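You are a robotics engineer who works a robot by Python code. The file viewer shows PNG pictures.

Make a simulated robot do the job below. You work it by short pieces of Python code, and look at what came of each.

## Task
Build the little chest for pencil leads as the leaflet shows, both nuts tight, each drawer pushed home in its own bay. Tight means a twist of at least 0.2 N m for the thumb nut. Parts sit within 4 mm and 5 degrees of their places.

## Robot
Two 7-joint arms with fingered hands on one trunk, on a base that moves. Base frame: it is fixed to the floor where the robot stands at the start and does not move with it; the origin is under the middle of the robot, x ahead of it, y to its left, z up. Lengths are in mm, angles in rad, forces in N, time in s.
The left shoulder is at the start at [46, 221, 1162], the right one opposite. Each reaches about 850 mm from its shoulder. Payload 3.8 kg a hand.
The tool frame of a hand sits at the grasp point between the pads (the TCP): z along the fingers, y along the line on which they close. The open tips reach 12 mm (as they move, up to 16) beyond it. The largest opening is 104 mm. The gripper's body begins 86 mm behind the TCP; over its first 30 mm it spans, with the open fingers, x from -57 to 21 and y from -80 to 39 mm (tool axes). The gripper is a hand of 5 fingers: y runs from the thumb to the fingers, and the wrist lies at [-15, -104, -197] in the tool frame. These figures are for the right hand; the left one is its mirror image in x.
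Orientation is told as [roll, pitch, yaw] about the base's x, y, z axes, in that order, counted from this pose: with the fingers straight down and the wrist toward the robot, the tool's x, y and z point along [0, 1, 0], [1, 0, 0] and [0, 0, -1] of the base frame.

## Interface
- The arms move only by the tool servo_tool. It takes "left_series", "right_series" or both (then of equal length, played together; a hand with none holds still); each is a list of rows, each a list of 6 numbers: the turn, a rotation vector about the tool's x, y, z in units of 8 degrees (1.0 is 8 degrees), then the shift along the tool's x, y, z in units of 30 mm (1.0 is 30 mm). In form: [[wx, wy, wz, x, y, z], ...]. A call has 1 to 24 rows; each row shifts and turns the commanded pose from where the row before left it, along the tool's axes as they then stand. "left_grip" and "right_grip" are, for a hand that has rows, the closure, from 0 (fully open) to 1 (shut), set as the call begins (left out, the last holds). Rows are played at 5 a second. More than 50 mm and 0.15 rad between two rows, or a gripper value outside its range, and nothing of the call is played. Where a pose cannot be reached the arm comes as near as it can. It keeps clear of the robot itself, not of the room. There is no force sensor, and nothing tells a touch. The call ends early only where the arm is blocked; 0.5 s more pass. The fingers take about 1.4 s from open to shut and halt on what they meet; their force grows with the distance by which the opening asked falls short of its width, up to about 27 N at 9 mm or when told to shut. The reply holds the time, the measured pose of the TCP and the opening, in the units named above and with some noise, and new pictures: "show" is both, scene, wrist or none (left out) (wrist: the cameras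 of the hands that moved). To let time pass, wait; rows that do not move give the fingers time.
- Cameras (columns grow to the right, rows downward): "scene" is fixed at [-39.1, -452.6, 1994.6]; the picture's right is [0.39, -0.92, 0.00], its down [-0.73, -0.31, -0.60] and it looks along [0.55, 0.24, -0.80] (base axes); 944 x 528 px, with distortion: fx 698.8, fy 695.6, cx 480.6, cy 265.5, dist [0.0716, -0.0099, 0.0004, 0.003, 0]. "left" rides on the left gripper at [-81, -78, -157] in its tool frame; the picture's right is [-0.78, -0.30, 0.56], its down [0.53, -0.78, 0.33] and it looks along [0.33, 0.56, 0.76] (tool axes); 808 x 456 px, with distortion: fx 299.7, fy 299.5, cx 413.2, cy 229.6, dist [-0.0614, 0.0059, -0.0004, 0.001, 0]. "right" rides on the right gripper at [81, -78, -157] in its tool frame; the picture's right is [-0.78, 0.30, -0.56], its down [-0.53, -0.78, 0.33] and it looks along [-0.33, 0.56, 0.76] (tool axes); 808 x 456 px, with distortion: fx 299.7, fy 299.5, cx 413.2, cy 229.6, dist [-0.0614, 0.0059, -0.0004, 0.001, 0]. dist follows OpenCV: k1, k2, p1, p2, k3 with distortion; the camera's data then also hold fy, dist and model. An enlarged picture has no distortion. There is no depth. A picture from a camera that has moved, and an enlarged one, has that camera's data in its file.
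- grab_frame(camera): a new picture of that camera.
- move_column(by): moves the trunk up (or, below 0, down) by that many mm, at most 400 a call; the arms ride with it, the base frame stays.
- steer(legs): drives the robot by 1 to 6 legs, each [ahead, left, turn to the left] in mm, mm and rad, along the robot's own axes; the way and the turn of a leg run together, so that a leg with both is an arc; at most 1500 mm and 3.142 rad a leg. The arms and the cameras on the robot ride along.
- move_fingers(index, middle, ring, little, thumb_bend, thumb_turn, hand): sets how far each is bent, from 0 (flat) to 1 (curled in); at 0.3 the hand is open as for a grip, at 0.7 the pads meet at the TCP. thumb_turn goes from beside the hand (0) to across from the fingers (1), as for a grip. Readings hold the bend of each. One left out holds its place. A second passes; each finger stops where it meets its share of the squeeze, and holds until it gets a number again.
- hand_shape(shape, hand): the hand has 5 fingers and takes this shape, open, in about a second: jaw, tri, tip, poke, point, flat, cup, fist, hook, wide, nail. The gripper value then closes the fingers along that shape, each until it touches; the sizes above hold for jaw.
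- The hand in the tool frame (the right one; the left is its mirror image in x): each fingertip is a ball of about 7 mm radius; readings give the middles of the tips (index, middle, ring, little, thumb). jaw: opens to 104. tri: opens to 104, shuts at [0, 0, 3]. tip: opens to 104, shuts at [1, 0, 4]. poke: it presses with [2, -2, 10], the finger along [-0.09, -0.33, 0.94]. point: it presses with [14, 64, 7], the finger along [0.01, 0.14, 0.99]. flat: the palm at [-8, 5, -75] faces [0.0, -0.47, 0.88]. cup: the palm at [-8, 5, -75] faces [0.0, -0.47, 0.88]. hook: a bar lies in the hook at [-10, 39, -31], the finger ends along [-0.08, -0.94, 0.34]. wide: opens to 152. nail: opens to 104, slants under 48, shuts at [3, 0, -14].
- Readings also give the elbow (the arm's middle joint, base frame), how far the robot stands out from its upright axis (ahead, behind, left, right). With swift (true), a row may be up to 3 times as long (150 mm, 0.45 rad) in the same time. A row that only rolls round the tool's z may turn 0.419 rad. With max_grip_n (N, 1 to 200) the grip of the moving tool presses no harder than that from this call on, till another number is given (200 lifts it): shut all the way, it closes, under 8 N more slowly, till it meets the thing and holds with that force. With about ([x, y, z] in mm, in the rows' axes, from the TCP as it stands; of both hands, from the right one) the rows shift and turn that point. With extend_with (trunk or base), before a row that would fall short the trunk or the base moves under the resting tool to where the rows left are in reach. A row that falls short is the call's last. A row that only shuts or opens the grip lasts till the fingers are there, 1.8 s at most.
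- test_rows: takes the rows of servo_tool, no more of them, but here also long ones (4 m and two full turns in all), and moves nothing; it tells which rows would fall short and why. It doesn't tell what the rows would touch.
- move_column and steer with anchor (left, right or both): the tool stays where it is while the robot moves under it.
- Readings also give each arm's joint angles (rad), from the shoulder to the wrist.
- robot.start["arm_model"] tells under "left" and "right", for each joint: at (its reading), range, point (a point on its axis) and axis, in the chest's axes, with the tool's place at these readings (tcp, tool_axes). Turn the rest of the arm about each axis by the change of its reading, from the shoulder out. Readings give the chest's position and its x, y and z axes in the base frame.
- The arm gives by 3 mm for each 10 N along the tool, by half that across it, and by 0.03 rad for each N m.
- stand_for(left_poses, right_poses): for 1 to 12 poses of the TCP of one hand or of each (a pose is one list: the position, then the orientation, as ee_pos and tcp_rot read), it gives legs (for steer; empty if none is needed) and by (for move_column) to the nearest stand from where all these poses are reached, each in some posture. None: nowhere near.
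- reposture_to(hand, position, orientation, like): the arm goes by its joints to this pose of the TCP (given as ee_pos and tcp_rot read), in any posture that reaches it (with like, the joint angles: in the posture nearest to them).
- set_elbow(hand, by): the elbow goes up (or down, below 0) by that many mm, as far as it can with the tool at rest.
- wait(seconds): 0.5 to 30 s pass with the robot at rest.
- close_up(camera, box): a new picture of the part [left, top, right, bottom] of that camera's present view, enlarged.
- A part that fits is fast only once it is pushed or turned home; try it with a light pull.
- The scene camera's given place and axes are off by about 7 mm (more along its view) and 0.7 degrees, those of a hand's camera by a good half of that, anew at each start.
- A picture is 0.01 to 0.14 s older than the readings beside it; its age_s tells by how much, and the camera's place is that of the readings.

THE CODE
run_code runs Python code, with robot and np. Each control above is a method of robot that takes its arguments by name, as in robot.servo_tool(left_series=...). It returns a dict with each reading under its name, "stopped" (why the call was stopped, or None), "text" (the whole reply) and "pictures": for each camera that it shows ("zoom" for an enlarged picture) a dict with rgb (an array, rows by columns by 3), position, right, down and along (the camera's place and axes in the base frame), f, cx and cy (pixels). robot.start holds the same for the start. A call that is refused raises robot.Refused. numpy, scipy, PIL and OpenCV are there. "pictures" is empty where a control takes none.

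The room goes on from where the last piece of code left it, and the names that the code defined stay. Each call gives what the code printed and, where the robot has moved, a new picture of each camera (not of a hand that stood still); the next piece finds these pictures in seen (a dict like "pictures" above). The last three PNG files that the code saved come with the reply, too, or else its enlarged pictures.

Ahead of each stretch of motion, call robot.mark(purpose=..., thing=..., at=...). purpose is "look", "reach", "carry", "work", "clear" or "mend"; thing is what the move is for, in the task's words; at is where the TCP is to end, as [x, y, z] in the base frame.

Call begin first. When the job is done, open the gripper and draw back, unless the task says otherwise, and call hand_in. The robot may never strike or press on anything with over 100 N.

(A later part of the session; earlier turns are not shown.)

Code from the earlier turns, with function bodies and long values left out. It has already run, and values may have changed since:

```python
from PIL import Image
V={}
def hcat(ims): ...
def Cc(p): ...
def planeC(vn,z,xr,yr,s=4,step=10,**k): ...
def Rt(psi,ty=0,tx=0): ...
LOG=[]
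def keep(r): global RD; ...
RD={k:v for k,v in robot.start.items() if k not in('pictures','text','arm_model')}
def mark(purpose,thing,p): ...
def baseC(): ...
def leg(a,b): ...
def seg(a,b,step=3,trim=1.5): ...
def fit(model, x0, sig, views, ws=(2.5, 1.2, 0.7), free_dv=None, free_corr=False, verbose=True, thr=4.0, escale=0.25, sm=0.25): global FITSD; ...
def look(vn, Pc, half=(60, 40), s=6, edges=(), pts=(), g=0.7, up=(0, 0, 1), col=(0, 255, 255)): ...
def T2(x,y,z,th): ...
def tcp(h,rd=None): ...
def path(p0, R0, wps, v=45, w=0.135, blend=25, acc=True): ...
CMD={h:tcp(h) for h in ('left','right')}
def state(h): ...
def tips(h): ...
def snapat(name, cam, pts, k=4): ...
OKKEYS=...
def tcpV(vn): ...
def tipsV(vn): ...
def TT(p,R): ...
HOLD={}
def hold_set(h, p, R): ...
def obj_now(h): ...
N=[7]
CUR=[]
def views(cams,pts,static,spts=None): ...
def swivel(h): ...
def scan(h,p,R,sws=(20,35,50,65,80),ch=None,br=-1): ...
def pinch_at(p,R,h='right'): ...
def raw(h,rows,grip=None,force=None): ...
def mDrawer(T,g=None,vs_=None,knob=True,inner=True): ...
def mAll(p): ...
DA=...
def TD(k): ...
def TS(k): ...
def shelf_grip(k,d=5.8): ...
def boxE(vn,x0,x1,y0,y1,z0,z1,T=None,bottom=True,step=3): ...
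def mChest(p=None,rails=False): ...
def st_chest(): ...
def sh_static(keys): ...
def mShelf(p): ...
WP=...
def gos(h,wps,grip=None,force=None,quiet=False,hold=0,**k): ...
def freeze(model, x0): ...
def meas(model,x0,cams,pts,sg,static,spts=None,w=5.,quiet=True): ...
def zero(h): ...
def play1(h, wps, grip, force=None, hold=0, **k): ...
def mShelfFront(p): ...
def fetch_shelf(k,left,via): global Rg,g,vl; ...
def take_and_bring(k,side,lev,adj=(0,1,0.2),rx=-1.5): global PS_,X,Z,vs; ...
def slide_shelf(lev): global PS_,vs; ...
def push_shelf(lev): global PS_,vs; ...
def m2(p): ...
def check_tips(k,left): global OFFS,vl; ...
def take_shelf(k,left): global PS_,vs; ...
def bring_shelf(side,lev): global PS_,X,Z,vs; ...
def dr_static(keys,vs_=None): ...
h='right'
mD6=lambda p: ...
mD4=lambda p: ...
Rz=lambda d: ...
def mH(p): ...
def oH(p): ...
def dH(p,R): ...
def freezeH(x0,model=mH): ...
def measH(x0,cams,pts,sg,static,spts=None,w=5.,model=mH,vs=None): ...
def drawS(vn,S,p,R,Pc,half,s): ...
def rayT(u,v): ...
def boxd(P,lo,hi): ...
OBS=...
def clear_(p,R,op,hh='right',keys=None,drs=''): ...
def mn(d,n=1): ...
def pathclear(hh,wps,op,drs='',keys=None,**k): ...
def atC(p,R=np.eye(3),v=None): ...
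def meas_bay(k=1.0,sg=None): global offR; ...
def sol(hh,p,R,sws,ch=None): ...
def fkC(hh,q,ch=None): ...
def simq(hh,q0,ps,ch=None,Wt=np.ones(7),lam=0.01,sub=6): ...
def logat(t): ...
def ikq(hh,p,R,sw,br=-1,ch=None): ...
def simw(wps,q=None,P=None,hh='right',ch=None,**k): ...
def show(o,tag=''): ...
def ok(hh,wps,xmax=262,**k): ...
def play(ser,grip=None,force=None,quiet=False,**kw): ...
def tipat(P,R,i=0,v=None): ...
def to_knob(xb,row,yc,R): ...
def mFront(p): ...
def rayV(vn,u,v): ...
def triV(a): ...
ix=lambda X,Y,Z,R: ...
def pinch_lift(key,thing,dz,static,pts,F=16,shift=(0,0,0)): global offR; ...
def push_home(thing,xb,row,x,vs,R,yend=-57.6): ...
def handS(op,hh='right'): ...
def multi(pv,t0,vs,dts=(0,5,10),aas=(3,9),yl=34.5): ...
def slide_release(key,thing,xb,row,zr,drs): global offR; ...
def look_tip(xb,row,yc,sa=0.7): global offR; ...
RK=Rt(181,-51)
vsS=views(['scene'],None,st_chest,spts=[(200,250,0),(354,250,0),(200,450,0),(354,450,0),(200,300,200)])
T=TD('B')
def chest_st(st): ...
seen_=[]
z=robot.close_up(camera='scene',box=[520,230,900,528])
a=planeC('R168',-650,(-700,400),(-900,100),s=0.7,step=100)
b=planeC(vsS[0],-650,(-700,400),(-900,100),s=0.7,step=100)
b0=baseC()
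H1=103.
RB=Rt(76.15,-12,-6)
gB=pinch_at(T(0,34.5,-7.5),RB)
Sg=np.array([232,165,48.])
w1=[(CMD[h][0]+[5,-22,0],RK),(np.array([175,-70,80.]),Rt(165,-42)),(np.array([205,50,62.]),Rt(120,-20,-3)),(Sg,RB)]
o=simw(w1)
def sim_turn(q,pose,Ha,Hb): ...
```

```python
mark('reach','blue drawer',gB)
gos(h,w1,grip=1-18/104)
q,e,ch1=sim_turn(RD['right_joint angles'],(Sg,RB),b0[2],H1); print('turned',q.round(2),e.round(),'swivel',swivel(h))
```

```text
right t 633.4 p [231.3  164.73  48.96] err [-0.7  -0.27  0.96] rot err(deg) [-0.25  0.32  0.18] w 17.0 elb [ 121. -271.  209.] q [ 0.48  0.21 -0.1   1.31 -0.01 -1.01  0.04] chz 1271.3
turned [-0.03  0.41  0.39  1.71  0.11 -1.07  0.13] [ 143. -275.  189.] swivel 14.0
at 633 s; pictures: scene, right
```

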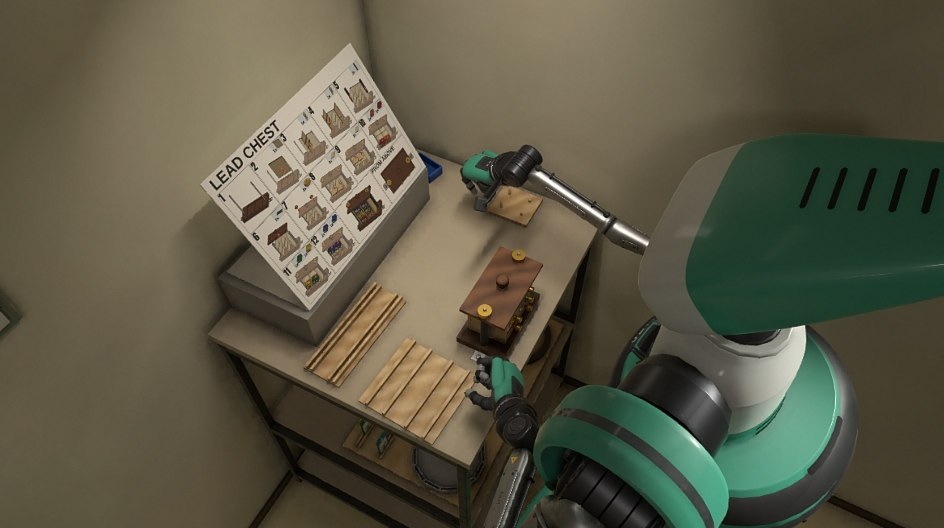

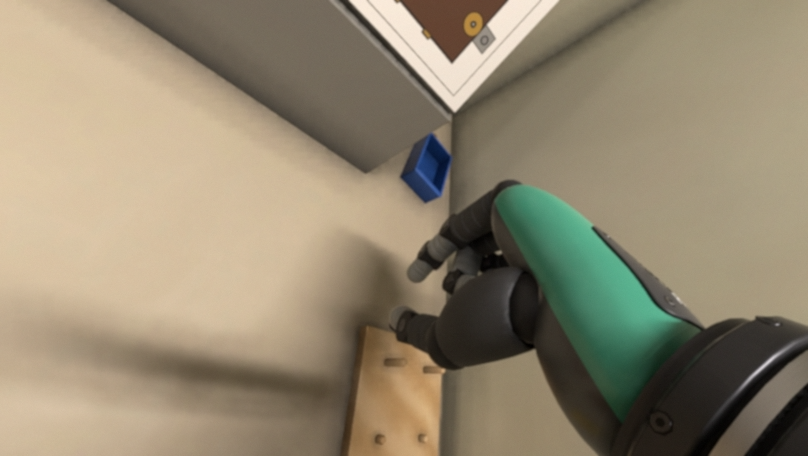

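```python
BP=[(200,280,-18),(360,280,-18),(200,420,60),(360,420,60),(240,150,0),(340,150,0)]
vs=views(['right','scene'],BP,lambda:dr_static('B'),spts=[(200,250,0),(354,250,0),(200,450,0),(354,450,0)])
wl=[seg((354,130,-17.8),(354,420,-17.8),5),seg((205,285,-17.8),(205,285,84),4),seg((205,285,-17.8),(100,285,-17.8),4)]
hcat([look(v,(290,320,0),(110,90),4,edges=mDrawer(TD('B'))+wl) for v in vs]).save('/tmp/a.png')
```

```text
search score 0.315  shift [ 1.53  0.5   1.07  0.08 -0.05 -0.04]
{'R190': (102, 0.08)}
R190 dv [-1.18 -0.04 -1.19] [-1.13  1.07  0.64] tcp [230.1  165.81  48.7 ] -cmd [-1.9   0.81  0.7 ] [-0.36  0.37  0.05]
at 633 s; pictures: a.png
```

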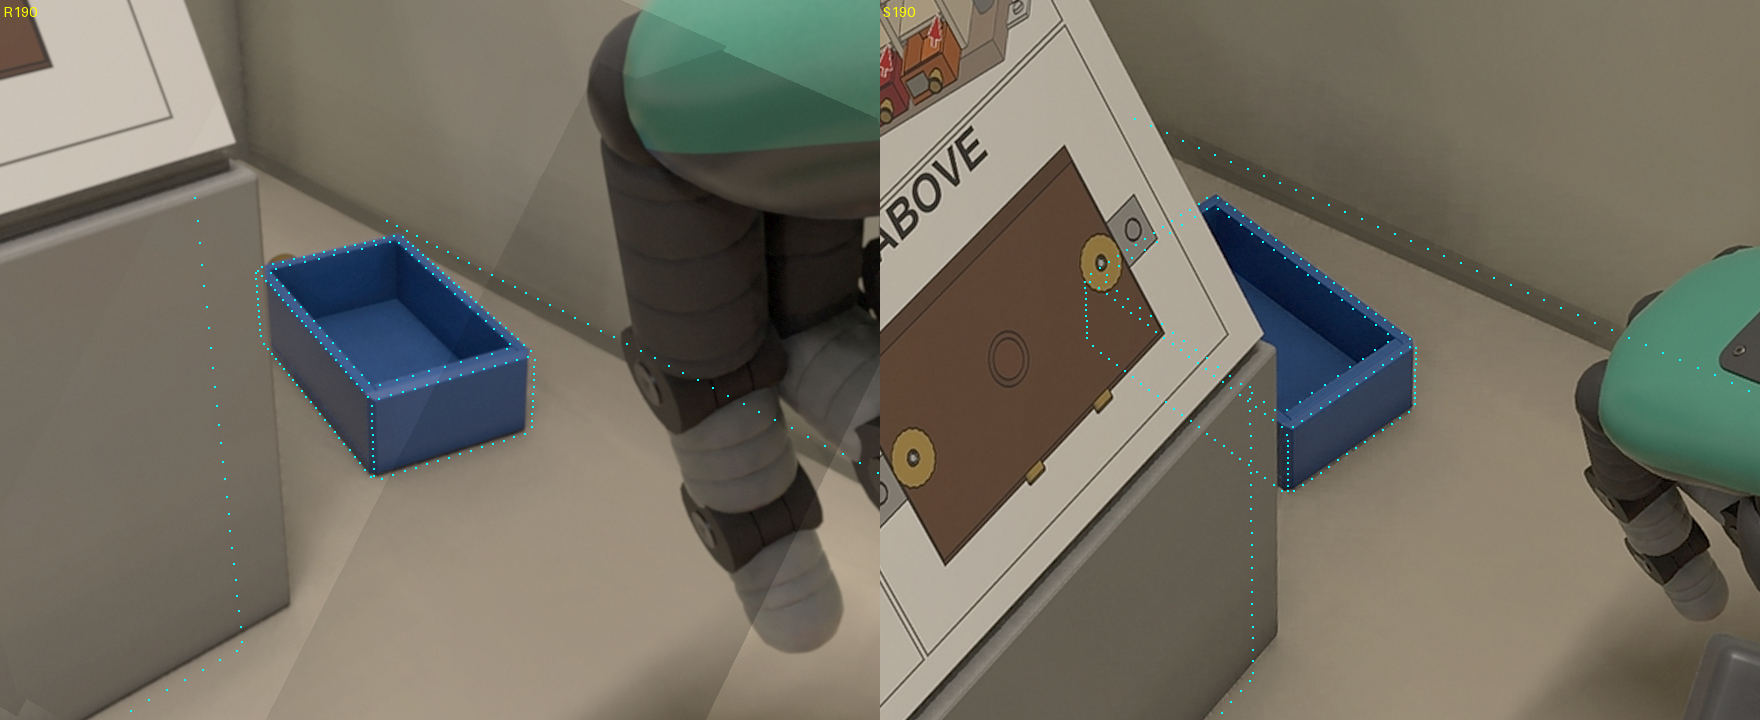

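```python
OBS['stand']=((-200,285,-18),(226,420,97)); OBS['leaf']=((-200,296,97),(222,420,330))
print(mn(clear_(gB,RB,18),4),'|',mn(clear_(gB+[0,0,25],RB,18),4))
mark('reach','blue drawer',Sg)
r=keep(robot.steer(legs=[[0,0,float(np.radians(H1-b0[2]))]],anchor='right')); print(r['text'].split('\n')[-1]); print(baseC()); state(h); print(tcp('left')[0])
```

```text
table 5 stand 10 leaf 13 wall 24 | leaf 13 stand 14 wall 24 table 30
chest axes: [[-0.156, 0.9871, -0.0362], [-0.9877, -0.1561, 0.0], [-0.0057, 0.0357, 0.9993]]
[-192.74 -382.08  103.27]
right t 637.4 p [230.44 166.77  49.06] err [-1.56  1.77  1.06] rot err(deg) [-0.02  0.04 -0.02] w 17.0 elb [ 143. -272.  189.] q [-0.04  0.41  0.4   1.72  0.11 -1.07  0.13] chz 1270.7
[-329.93  -67.83   53.76]
at 637 s; pictures: scene, left
```

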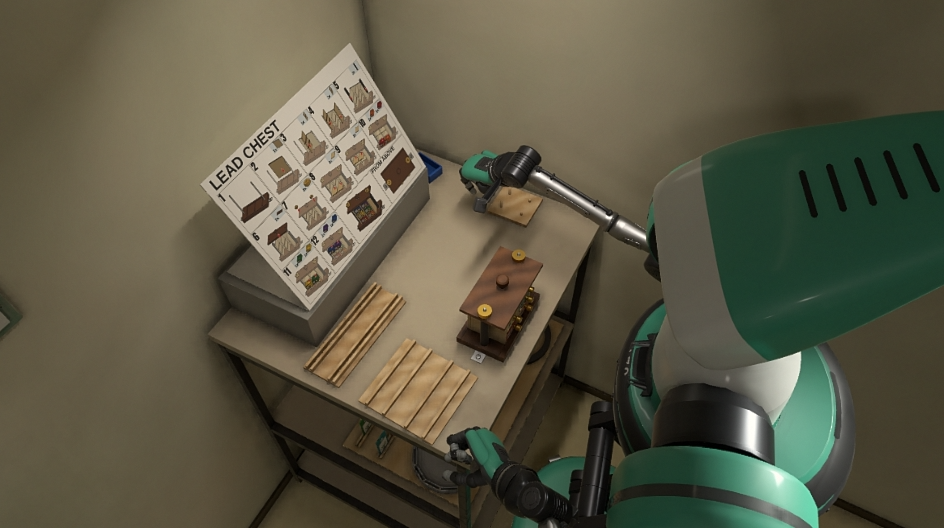

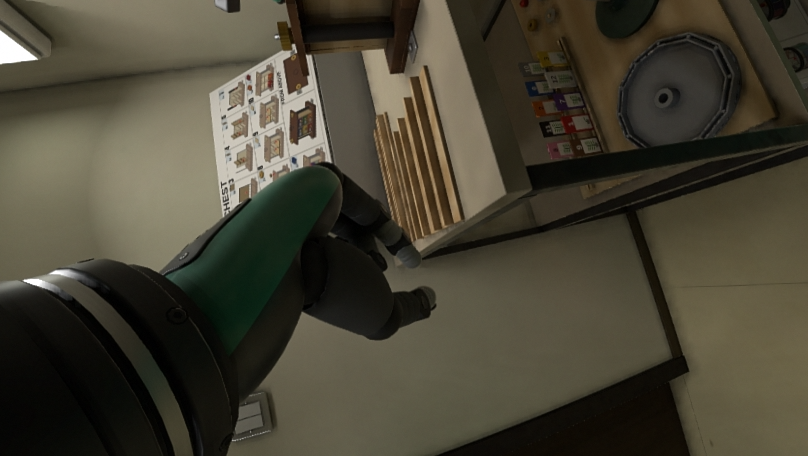

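```python
CMD[h]=tcp(h); CMD['left']=tcp('left')
for ty in (-12,-6):
    R_=Rt(76.15,ty,-6); g_=pinch_at(T(0,34.5,-7.5),R_); S=handS(18); P_=g_+S[:,:3]@R_.T
    for k in ('stand','leaf','wall'):
        d=boxd(P_,*OBS[k])-S[:,3]; i=d.argmin(); print(ty,k,d[i].round(),S[i].round(),P_[i].round())
    print(scan(h,g_,R_,(20,35)), ikq(h,g_,R_,20).round(2))
```

```text
-12 stand 10.0 [   2.  -17. -115.   18.] [251. 286. 111.]
-12 leaf 13.0 [   2.  -17. -115.   18.] [251. 286. 111.]
-12 wall 24.0 [-46.  19. -41.   9.] [321. 314.  53.]
20: m0.60 j4 X131 Z269 | 35: m0.60 j4 X147 Z277 [ 0.67  0.54  0.14  0.64  0.13 -0.64 -0.01]
-6 stand 21.0 [  0. -33. -88.  20.] [264. 269.  85.]
-6 leaf 25.0 [   2.  -17. -115.   18.] [263. 283. 113.]
-6 wall 19.0 [-46.  19. -41.   9.] [326. 312.  49.]
20: m0.57 j4 X138 Z274 | 35: m0.57 j4 X152 Z281 [ 0.68  0.57  0.16  0.6   0.31 -0.63 -0.11]
at 637 s; pictures: none, as the robot has not moved
```

```python
RB=Rt(76.15,-7,-6); gB=pinch_at(T(0,34.5,-7.5),RB); offR=np.array([-1.,0.5,0.])
w2=[(np.array([278,245,42.]),RB),(gB+[0,0,26]-offR,RB,22)]
print(pathclear(h,w2,18,'B')); show(simw(w2))
mark('reach','blue drawer',gB)
gos(h,w2,hold=2)
BP=[(240,280,-18),(340,280,-18),(240,400,10),(340,400,10)]
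vs=views(['right'],BP,lambda:dr_static('B')); vn=vs[0]; print((tipsV(vn)[[0,4]]-T(0,0,0))@Rz(DA['Bt']),tips(h)[[0,4]].tolist())
look(vn,T(0,20,0),(60,45),7,edges=mDrawer(T),pts=list(tipsV(vn)[[0,4]])).save('/tmp/a.png')
```

```text
7 rows; B 12 wall 18 stand 23 leaf 24
 [ 0.62  0.55  0.23  0.77  0.25 -0.74 -0.09] elb [ 140. -121.  263.] maxX 154 min margin 0.74 j4 min|j6| 0.74
right t 639.3 p [283.44 307.01  27.86] err [-0.39 -0.59  0.48] rot err(deg) [ 0.   -0.01  0.1 ] w 17.0 elb [ 140. -118.  266.] q [ 0.62  0.56  0.22  0.77  0.25 -0.74 -0.08] chz 1270.7
search score 0.145  shift [ 0.44  1.04 -1.4   0.03 -0.09 -0.02]
{'R191': (66, 0.18)}
R191 dv [-0.03 -0.46 -0.08] [-0.11  0.02 -0.21] tcp [281.73 307.35  26.97] -cmd [-2.11 -0.25 -0.41] [-0.14  0.08  0.05]
[[ 2.07 20.26 19.22]
 [ 0.21 50.82 17.51]] [[1.6, 14.8, 3.9], [0.0, -15.8, 2.7]]
at 639 s; pictures: scene, right, a.png
```

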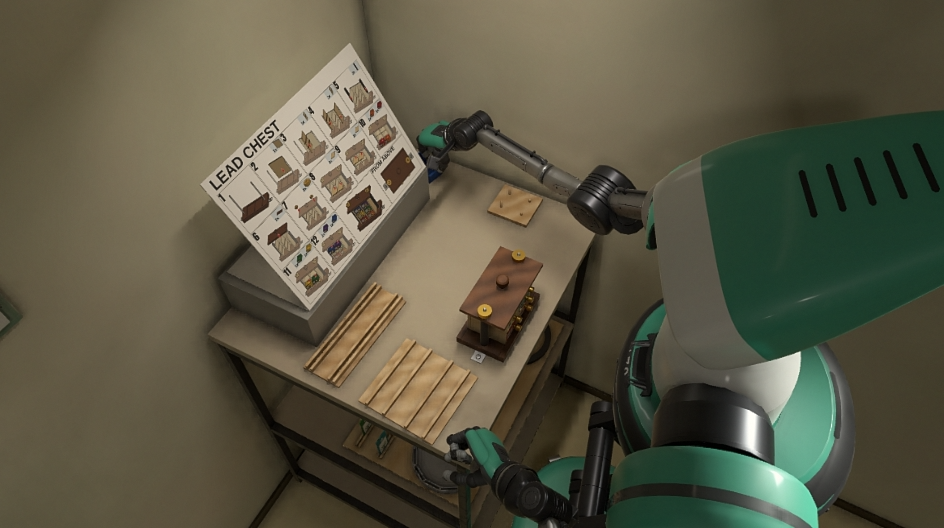

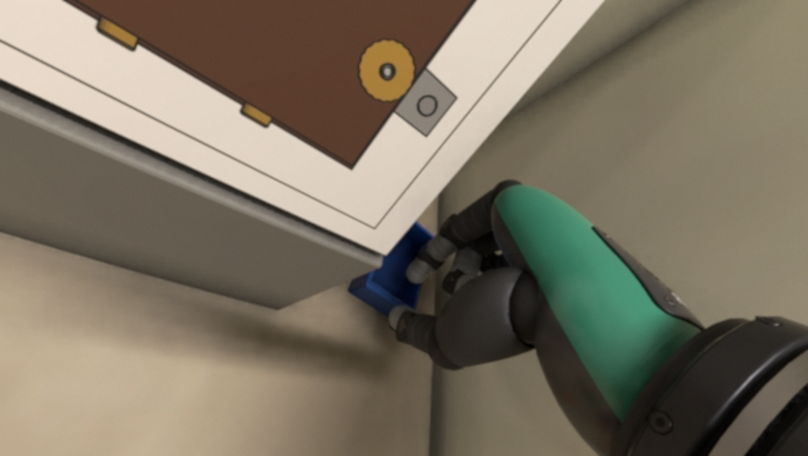

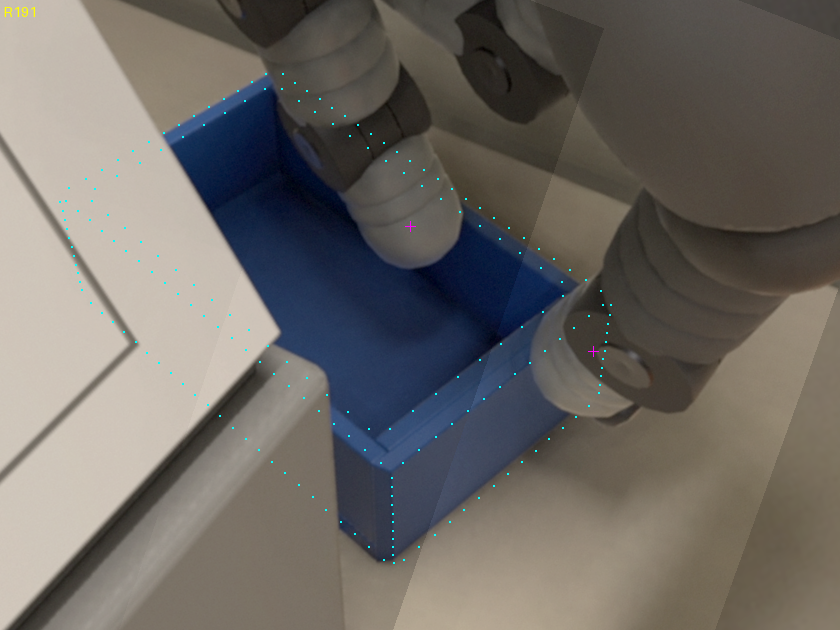

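```python
offR=tcpV(vn)[0]-CMD[h][0]
g1=CMD[h][0]+Rz(DA['Bt'])@[-1.0,-1.2,-26.0]
gos(h,[(g1+[0,0,10],RB,16),(g1,RB,8)],hold=1)
raw(h,[[0]*6],1,15); print(tips(h)[[0,4]].tolist(),RD['right_gripper_width'])
RB0=Rt(76.15,-7,-2)
c1=CMD[h][0]+[-4,-40,30]; mark('carry','blue drawer',c1)
gos(h,[(CMD[h][0]+[0,-1,9],RB,7),(c1,RB0,16)],hold=2,blend=4)
pv=c1+offR+[0,0,3.5]
n=N[0]; N[0]+=1; vs=['R%d'%n,'S%d'%n]; snapat(vs[0],'right',[pv+[-40,-20,-30],pv+[50,100,10]],4); snapat(vs[1],'scene',[pv+[-70,-40,0],pv+[60,110,0]],6); CUR[:]=vs; V[vs[0]]['dv']=V[vn]['dv'].copy()
x=multi(pv,DA['Bt'],vs,aas=(-2,4,10))
x=fit(freezeH(x),x,dict(x=1,y=1,z=1.5,t=1.5,a=1.5,b=1.5),vs,ws=(0.8,0.5)); print(x)
hcat([look(v,oH(x)[0],(60,50),5.5,edges=mH(x)) for v in vs]).save('/tmp/a.png')
p,R=oH(x); print(((tipsV(vs[0])-p)@R)[[0,4]],tips(h)[[0,4]].tolist())
```

```text
right t 640.3 p [283.99 307.76   1.36] err [-1.11 -0.77 -0.02] rot err(deg) [ 0.   -0.01  0.1 ] w 17.0 elb [ 135. -107.  271.] q [ 0.68  0.55  0.21  0.61  0.26 -0.64 -0.12] chz 1270.7
[[0.8, 5.9, 3.4], [0.3, -7.9, 1.9]] 3.1
right t 643.4 p [281.35 267.95  32.56] err [ 0.25 -0.58  1.18] rot err(deg) [-0.06  0.15  0.13] w 2.7 elb [ 150. -151.  241.] q [ 0.45  0.56  0.27  1.02  0.27 -0.92 -0.03] chz 1270.7
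[0.187, 0.185, 0.181, 0.179, 0.165, 0.144, 0.131, 0.128, 0.071]
{'R192': (158, 0.13), 'S192': (103, 0.3)}
{'x': 285.68, 'y': 303.21, 'z': 35.58, 't': 170.24, 'a': 4.86, 'b': -0.53}
[[-1.12 28.26 -7.99]
 [-0.54 42.14 -8.08]] [[0.8, 5.9, 3.4], [0.3, -7.9, 1.9]]
at 643 s; pictures: scene, right, a.png
```

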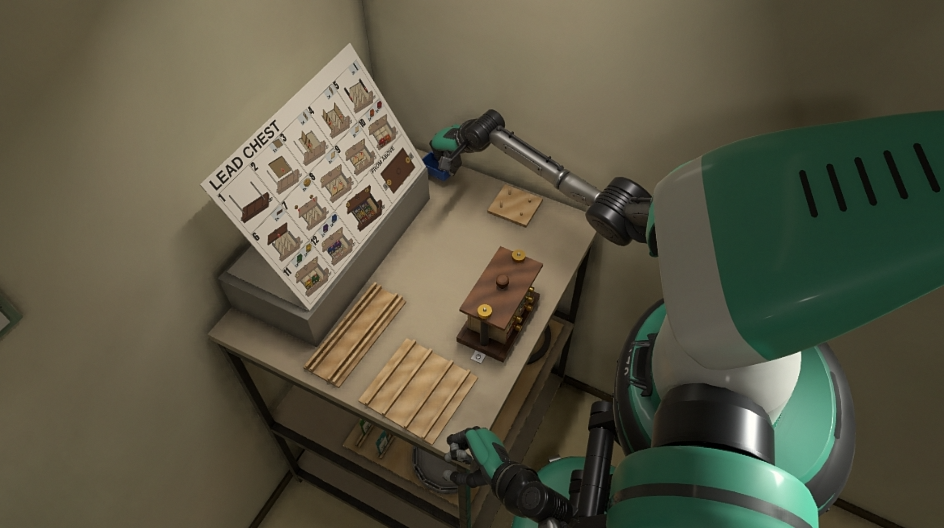

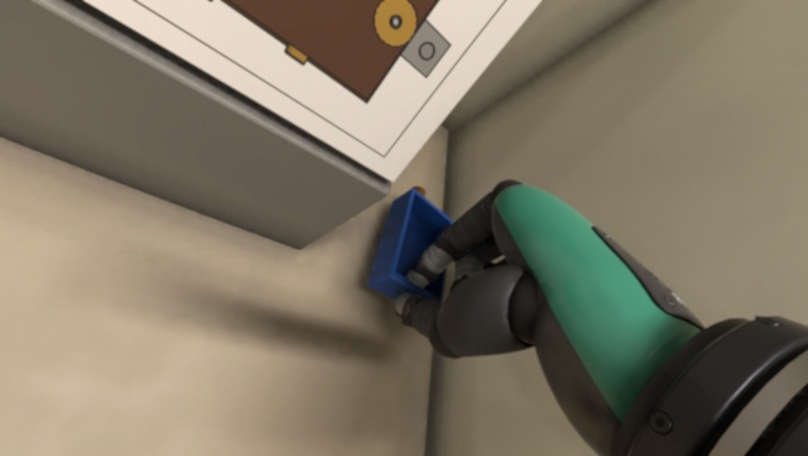

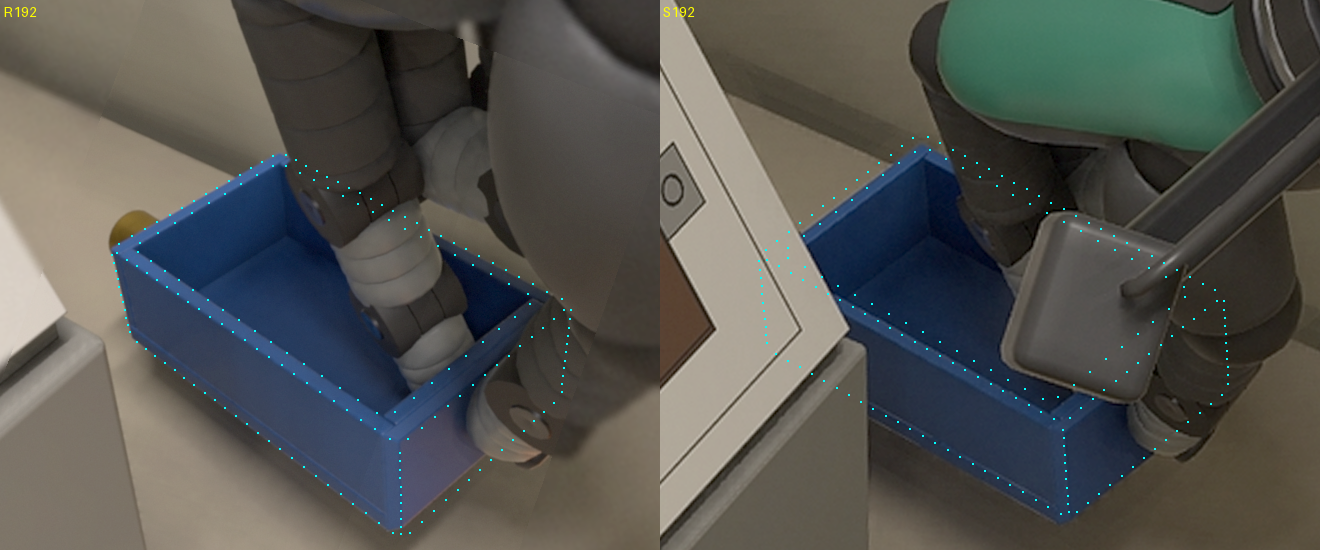

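```python
offR=np.array([-1.5,0,0.]); hold_set(h,p-offR,R)
S2=(np.array([205,140,28.]),Rt(84,-7,-2))
w3=[(np.array([268,190,40.]),RB0),S2]
def drawer_clear(wps,**k):
    best={}
    for p_,R_ in path(*CMD[h],wps,**k):
        Tq=TT(p_+offR+R_@HOLD[h][0],R_@HOLD[h][1]); P_=np.array([Tq(a,b,c) for a in (-22,0,22) for b in np.linspace(-37,37,7) for c in (0,-23)]+[Tq(a,-52,c) for a in (3,15) for c in (-5,-17)])
        for k_,(lo,hi) in {**OBS,'pegs2':((255,65,-8),(330,140,14))}.items(): best[k_]=min(best.get(k_,1e9),boxd(P_,lo,hi).min())
    return mn(best,4)
print(pathclear(h,w3,3),'| drawer',drawer_clear(w3)); o=simw(w3); show(o)
gos(h,w3)
b1=baseC(); lg=leg(b1,b0); print(lg)
r=keep(robot.steer(legs=[lg],anchor='right')); print(r['text'].split('\n')[-1]); print(baseC()); state(h); print(tcp('left')[0], tips(h)[[0,4]].tolist())
```

```text
6 rows; wall 23 stand 30 pegs 32 table 33 | drawer pegs2 16 pegs 24 table 24 stand 32
 [-0.13  0.42  0.42  1.76  0.32 -1.07  0.02] elb [ 151. -297.  190.] maxX 160 min margin 0.76 j4 min|j6| 0.96
right t 645.2 p [203.78 138.51  27.76] err [-1.22 -1.49 -0.24] rot err(deg) [-0.01  0.25 -0.09] w 2.7 elb [ 153. -296.  190.] q [-0.13  0.42  0.41  1.76  0.32 -1.07  0.03] chz 1270.7
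[2.645117783532607, -6.599313840143069, -0.4419999999999998]
chest axes: [[0.2817, 0.9588, -0.0363], [-0.9594, 0.2819, -0.0001], [0.0101, 0.0349, 0.9993]]
[-185.97 -378.76   77.89]
right t 649.1 p [204.18 138.44  28.06] err [-0.82 -1.56  0.06] rot err(deg) [ 0.19 -0.06 -0.05] w 0.5 elb [ 130. -297.  198.] q [ 0.39  0.25 -0.12  1.4   0.2  -1.05 -0.06] chz 1269.9
[-177.18  -36.06   51.46] [[0.8, 6.7, 4.4], [0.1, -6.6, 1.6]]
at 649 s; pictures: scene, right, left
```

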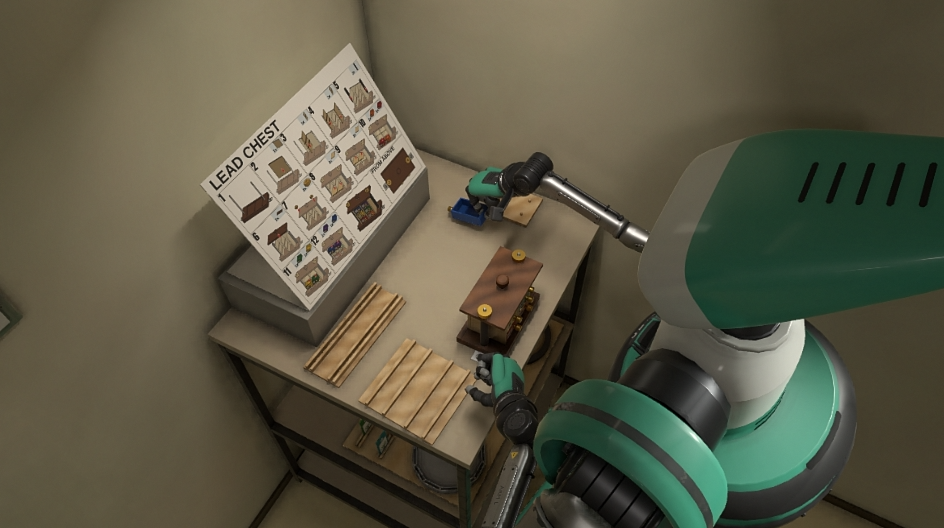

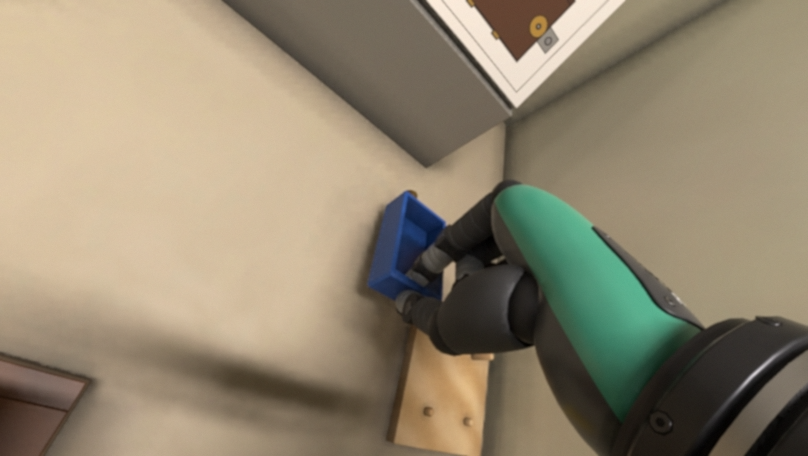

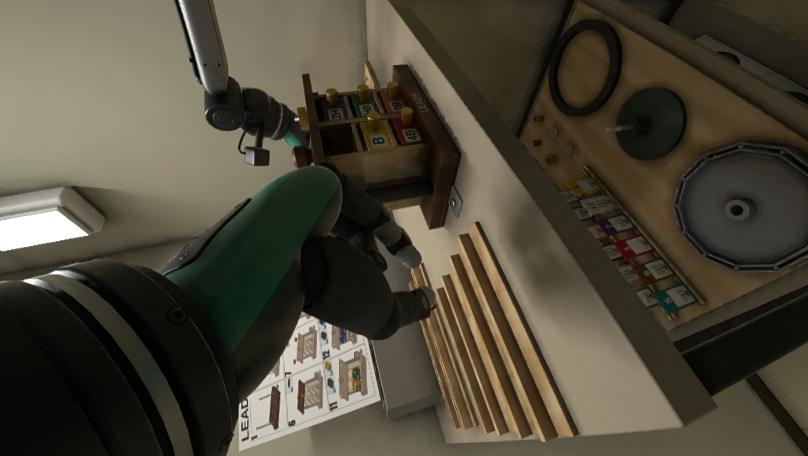

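```python
CMD['left']=tcp('left'); cold=CMD[h]; CMD[h]=tcp(h)
vl=views(['left'],list(WP),st_chest)
p,R=obj_now(h); pv=CMD[h][0]+[0,0,3.5]
vs=views(['right','scene'],[pv+[-40,-20,-30],pv+[50,100,10],(83,45,100),(60,45,100),(83,-10,100),(83,54,-10)],st_chest,spts=[pv+[-70,-40,0],pv+[60,110,0]])
x=multi(pv,174,vs,aas=(4,10))
x,vs=measH(x,None,None,dict(x=1.5,y=1.5,z=1.5,t=1.5,a=1.5,b=1.5),st_chest,vs=vs)
hcat([look(v,oH(x)[0],(60,50),5.5,edges=mH(x)) for v in vs]+[look(vl[0],(0,-37,50),(70,68),4,edges=[e for e in mChest()])]).save('/tmp/a.png')
p,R=oH(x); print(((tipsV(vs[0])-p)@R)[[0,4]],tcpV(vs[0])[0]-CMD[h][0])
```

```text
search score 0.270  shift [ 0.06  0.44 -0.05  0.05 -0.04 -0.07]
{'L193': (435, 0.15)}
L193 dv [-0.38 -0.35 -0.01] [-0.94  0.02  0.48] tcp [-178.11  -36.85   51.34] -cmd [-0.94 -0.8  -0.12] [ 0.11  0.01 -0.03]
search score 0.438  shift [ 1.1   0.15 -0.12 -0.   -0.01 -0.01]
{'R194': (7, 0.0)}
R194 dv [-0.98  0.07  0.07] [ 0.03  0.38 -0.05] tcp [203.95 140.49  27.88] -cmd [-0.23  2.05 -0.19] [-0.28 -0.03  0.08]
[0.251, 0.247, 0.236, 0.224, 0.22, 0.146]
{'R194': (154, 0.14), 'S194': (188, 0.12)}
{'x': 204.33, 'y': 175.71, 'z': 25.18, 't': 178.46, 'a': 10.63, 'b': 0.6} {'x': 0.45, 'y': 0.27, 'z': 0.59, 't': 0.24, 'a': 0.26, 'b': 0.29}
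[[-0.62 27.55 -6.98]
 [-0.01 41.14 -7.07]] [-0.38  2.06 -0.42]
at 649 s; pictures: a.png
```

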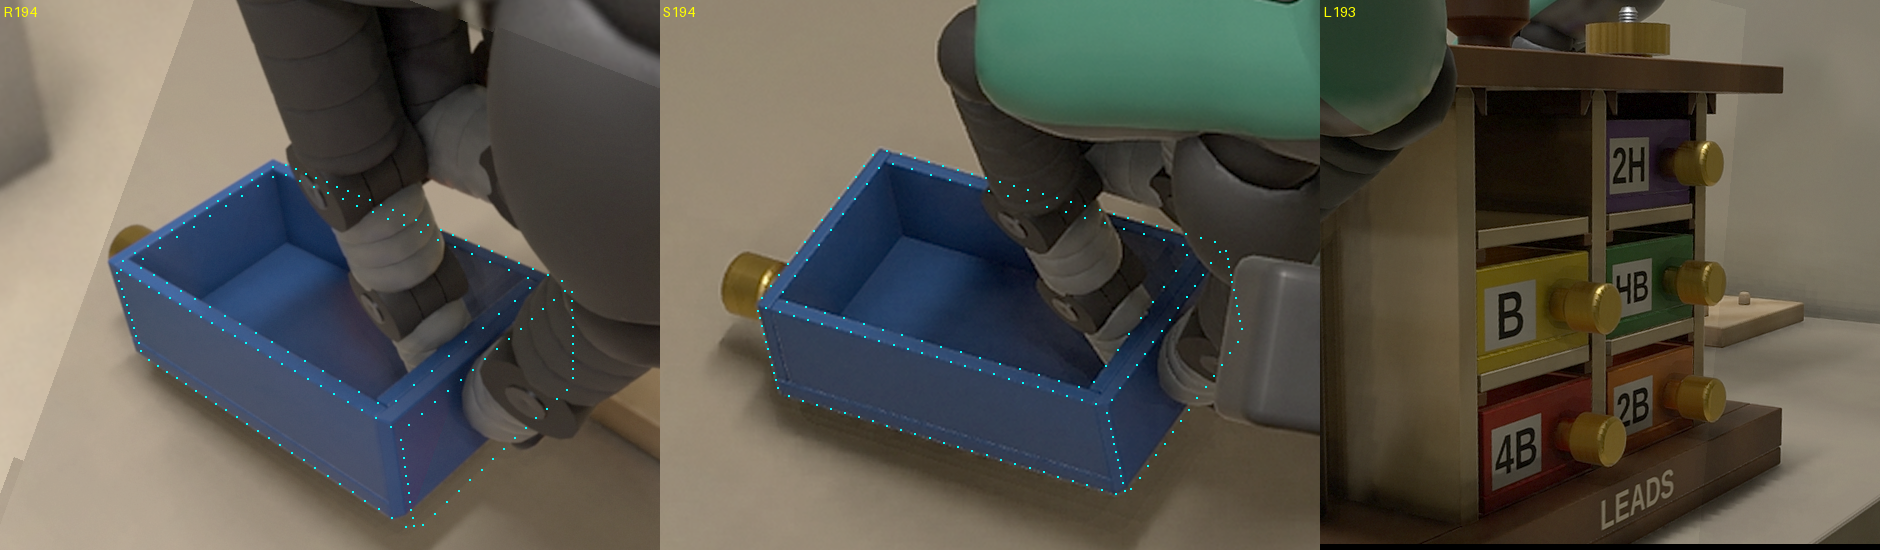

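```python
offR=np.array([-0.5,0.5,0.]); hold_set(h,p-offR,R)
e=np.array([193.,-10,-0.3]); c=CMD[h][0]
for t_ in (-36,-41,-46):
    Tq=T2(*(np.array([194,-9.5,5.2])+Rz(t_)@[0,-34.5,0]),t_); Rg=Rt(180+t_,-49); g=pinch_at(Tq(0,-27,-9),Rg)
    print(t_,Tq(22,-37).round(),' | '.join(mn(clear_(g+[0,0,dz],Rg,56),2) for dz in (0,12,24)))
wS=[(np.array([200,100,42.]),Rt(125,-7)),(np.array([196,38,42.]),Rt(183,-7)),(e+[0,1,32],Rt(224,-7)),(e+[0,0,17],Rt(227,-7),20),(e,Rt(227,-7),6)]
o3=simw(wS); show(o3); print(pathclear(h,wS,3),'| drawer',drawer_clear(wS[:-1]))
```

```text
-36 [170. -80.   5.] table 7 base 20 | table 19 base 28 | lid 30 table 31
-41 [164. -78.   5.] table 7 base 16 | table 19 lid 23 | lid 21 table 31
-46 [158. -75.   5.] table 7 base 13 | lid 15 table 19 | lid 12 table 31
 [ 0.71  0.53 -0.56  0.94  1.2  -1.9  -2.53] elb [ 205. -256.  264.] maxX 213 min margin 0.06 j6 min|j6| 1.05
24 rows; wall 1 table 5 pegs 46 nut 46 | drawer table -1 brk 21 pegs 26 base 30
at 649 s; pictures: none, as the robot has not moved
```

```python
e=np.array([179.,-9,-0.3])
for t_ in (-33,-37,-42):
    Tq=T2(*(np.array([180,-8.5,5.2])+Rz(t_)@[0,-34.5,0]),t_); Rg=Rt(180+t_,-49); g=pinch_at(Tq(0,-27,-9),Rg)
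    print(t_,Tq(22,-37).round(),' | '.join(mn(clear_(g+[0,0,dz],Rg,56),2) for dz in (0,12,24)))
wS=[(np.array([196,100,42.]),Rt(125,-7)),(np.array([186,38,44.]),Rt(183,-6)),(e+[0,1,34],Rt(227,-5)),(e+[0,0,18],Rt(230,-5),20),(e,Rt(230,-5),6)]
o3=simw(wS); show(o3); print(pathclear(h,wS,3),'| drawer',drawer_clear(wS[:-1])); print(ok(h,wS))
```

```text
-33 [160. -80.   5.] table 7 base 12 | table 19 base 19 | lid 25 base 28
-37 [155. -79.   5.] table 7 base 9 | base 18 table 19 | lid 18 base 27
-42 [149. -76.   5.] base 6 table 7 | lid 13 base 16 | lid 9 base 25
 [ 0.72  0.51 -0.6   0.96  1.18 -1.91 -2.51] elb [ 198. -250.  263.] maxX 210 min margin 0.04 j6 min|j6| 1.05
24 rows; table 5 wall 18 nut 35 lid 39 | drawer table 0 brk 16 base 22 sleeve 24
True
at 649 s; pictures: scene
```

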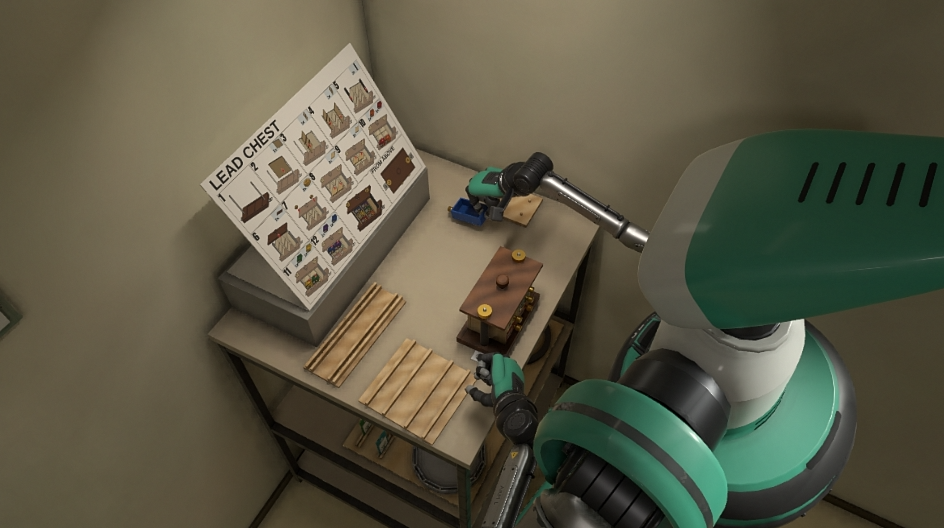

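```python
e=np.array([182.,-8,-0.3])
wS=[(np.array([196,100,44.]),Rt(125,-7,-1)),(np.array([187,38,46.]),Rt(183,-6,-1)),(e+[0,1,36],Rt(227,-5,-1)),(e+[0,0,22],Rt(230,-5,-1),18),(e,Rt(230,-5,-1),7)]
mark('carry','blue drawer',e)
gos(h,wS,hold=1)
p=np.array([163,-36,5.])
YP=[(120,-70,0),(220,30,0),(120,40,0),(220,-70,0)]+list(WP)
x,vs=measH(dict(x=163,y=-36,z=5.6,t=-36,a=0.5,b=0),['right','scene'],YP,dict(x=2.5,y=2.5,z=1,t=4,a=1.5,b=1),st_chest,spts=[p+[-60,-60,0],p+[60,60,0]],w=6)
hcat([look(v,oH(x)[0],(75,55),4.5,edges=mH(x)) for v in vs]).save('/tmp/a.png')
```

```text
right t 654.9 p [182.68  -7.27   0.36] err [0.68 0.73 0.66] rot err(deg) [-0.07 -0.03  0.23] w 2.2 elb [ 212. -238.  285.] q [ 0.81  0.56 -0.8   0.9   1.35 -1.86 -2.52] chz 1269.8
R195 dv [-0.39  0.2   0.25] [-0.08 -1.91 -1.43] tcp [184.24  -6.79   1.54] -cmd [2.24 1.21 1.84] [-0.02 -0.18  0.12]
{'R195': (348, 0.1), 'S195': (380, 0.15)}
{'x': 163.92, 'y': -35.77, 'z': 5.63, 't': -38.5, 'a': 0.01, 'b': -0.08} {'x': 0.17, 'y': 0.11, 'z': 0.22, 't': 0.16, 'a': 0.25, 'b': 0.31}
at 655 s; pictures: scene, right, a.png
```

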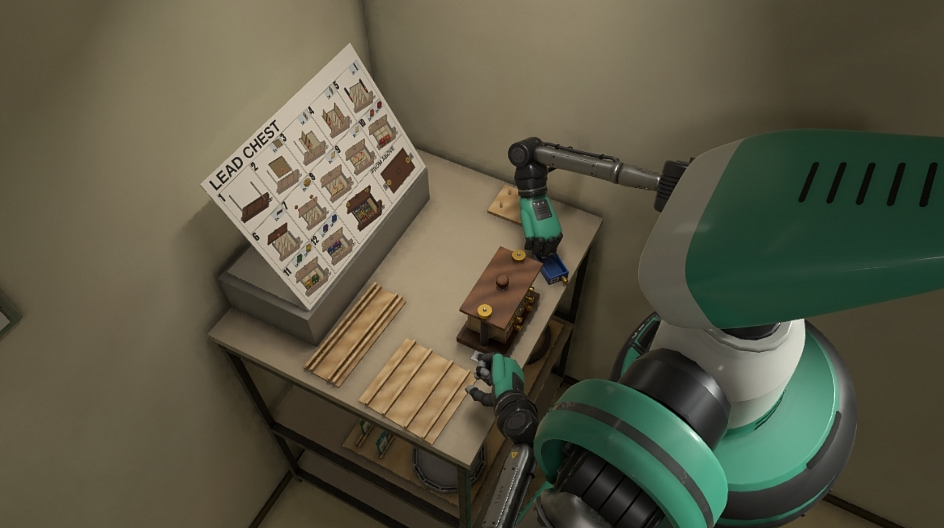

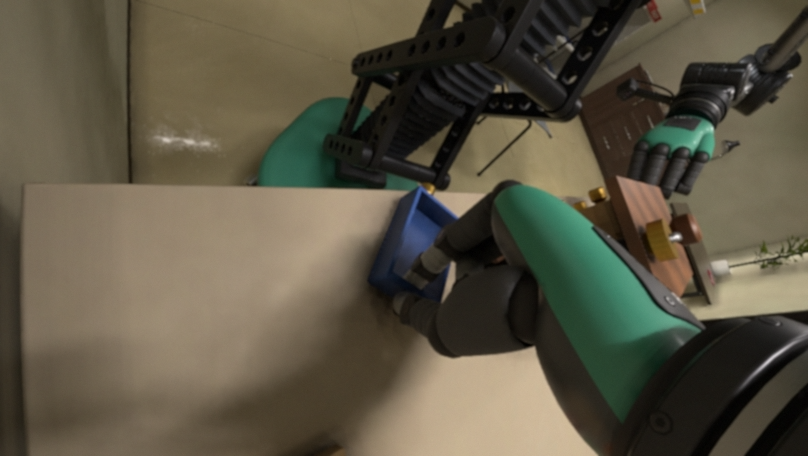

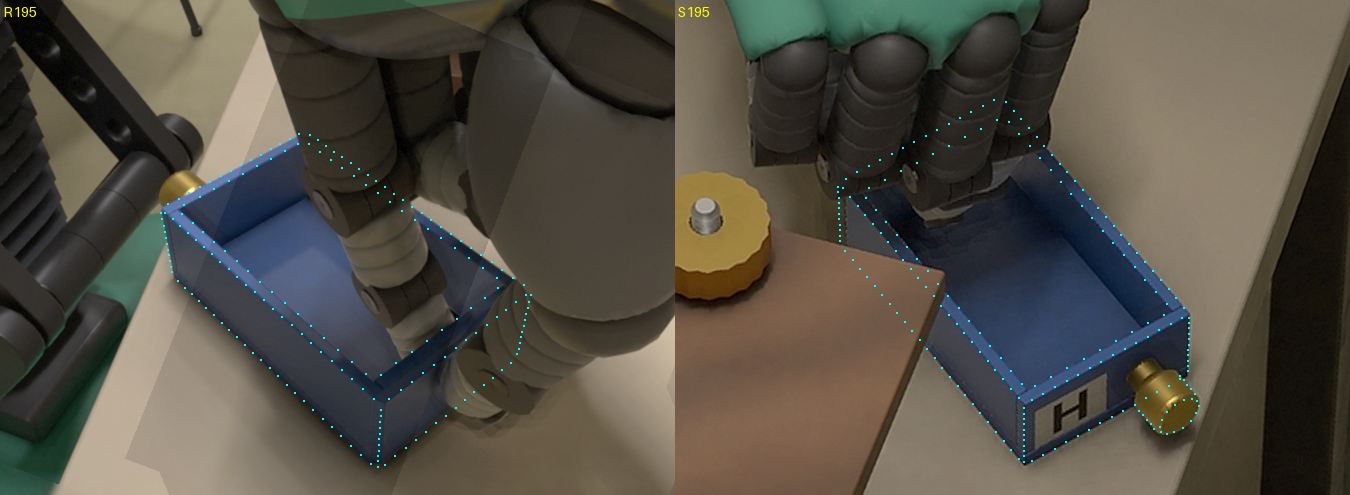

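```python
mark('clear','blue drawer',CMD[h][0]+[0,0,28])
raw(h,[[0]*6],1-17/104)
x,vs=measH(dict(x=163.9,y=-35.8,z=5.2,t=-38.5,a=0,b=0),['right','scene'],YP,dict(x=2,y=2,z=0.3,t=3,a=0.2,b=0.2),st_chest,spts=[p+[-60,-60,0],p+[60,60,0]])
hcat([look(v,oH(x)[0],(75,55),4.5,edges=mH(x)) for v in vs]).save('/tmp/a.png')
DA.update(Bx=x['x'],By=x['y'],Bt=x['t']); offR=np.array([0.5,-0.8,0.5])
T=TD('B'); Rg=Rt(180+DA['Bt']+1,-49); g=pinch_at(T(0,-27,-8.5),Rg)
c=CMD[h][0].copy(); Rc=CMD[h][1]
print(mn(clear_(g,Rg,56,drs='B'),4))
wa=[(c+[0,0,26],Rc,20),(np.array([173,-14,34.]),Rt(209,-15))]; o=simw(wa); show(o); print(pathclear(h,wa,17,'',blend=8))
wU=[(g+[5,-5,26],Rg),(np.array([120,-108,65.]),Rt(160,-50)),(np.array([30,-125,82.]),Rt(178,-50)),(np.array([-26,-120,82.]),Rt(180,-50)),(np.array([-26,-52,82.]),Rt(180,-50))]
for sw in (30,36,42):
    q1=ikq(h,*wa[-1],sw); wb=[(g+[3,-1,26]-offR,Rg)]; o2=simw(wb+[(g,Rg)],q1,wa[-1]); o3=simw(wU,o2[-1][0],(g,Rg))
    print('   sw',sw,fkC(h,q1)[2][3].round(),'j6 %.2f'%q1[5],end=' '); show(o2); show(o3,'        carry')
```

```text
R196 dv [-0.55  0.74  0.44] [-0.29 -1.87 -1.6 ] tcp [183.83  -6.52   0.18] -cmd [1.83 1.48 0.48] [-0.01 -0.2   0.05]
{'R196': (359, 0.1), 'S196': (383, 0.2)}
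{'x': 163.46, 'y': -35.08, 'z': 5.58, 't': -38.95, 'a': -0.03, 'b': -0.01} {'x': 0.15, 'y': 0.11, 'z': 0.18, 't': 0.16, 'a': 0.15, 'b': 0.17}
B 5 table 7 base 11 brk 20
 [ 0.54  0.77 -0.55  1.31  1.55 -1.65 -2.19] elb [ 250. -320.  270.] maxX 250 min margin 0.12 j6 min|j6| 1.65
6 rows; wall 13 table 20 nut 39 lid 43
   sw 30 [ 190. -311.  220.] j6 -1.92  [-0.5  -0.09  0.25  2.06  0.83 -0.75 -2.05] elb [  -8. -521.  185.] maxX 188 min margin 0.14 j6 min|j6| 0.75
        carry [-0.45  0.11 -0.04  2.27  0.9  -1.13 -2.09] elb [  42. -518.  181.] maxX 51 min margin 0.10 j4 min|j6| 0.79
   sw 36 [ 204. -315.  229.] j6 -1.86  [-0.52  0.03  0.19  2.06  0.82 -0.67 -1.93] elb [  22. -535.  188.] maxX 204 min margin 0.20 j6 min|j6| 0.67
        carry [-0.44  0.25 -0.09  2.27  0.93 -1.03 -2.  ] elb [  82. -521.  186.] maxX 94 min margin 0.10 j4 min|j6| 0.71
   sw 42 [ 218. -318.  239.] j6 -1.80  [-0.54  0.15  0.13  2.06  0.79 -0.59 -1.8 ] elb [  55. -545.  194.] maxX 219 min margin 0.27 j6 min|j6| 0.59
        carry [-0.42  0.41 -0.16  2.27  0.96 -0.91 -1.9 ] elb [ 125. -519.  196.] maxX 143 min margin 0.10 j4 min|j6| 0.63
at 656 s; pictures: scene, right, a.png
```

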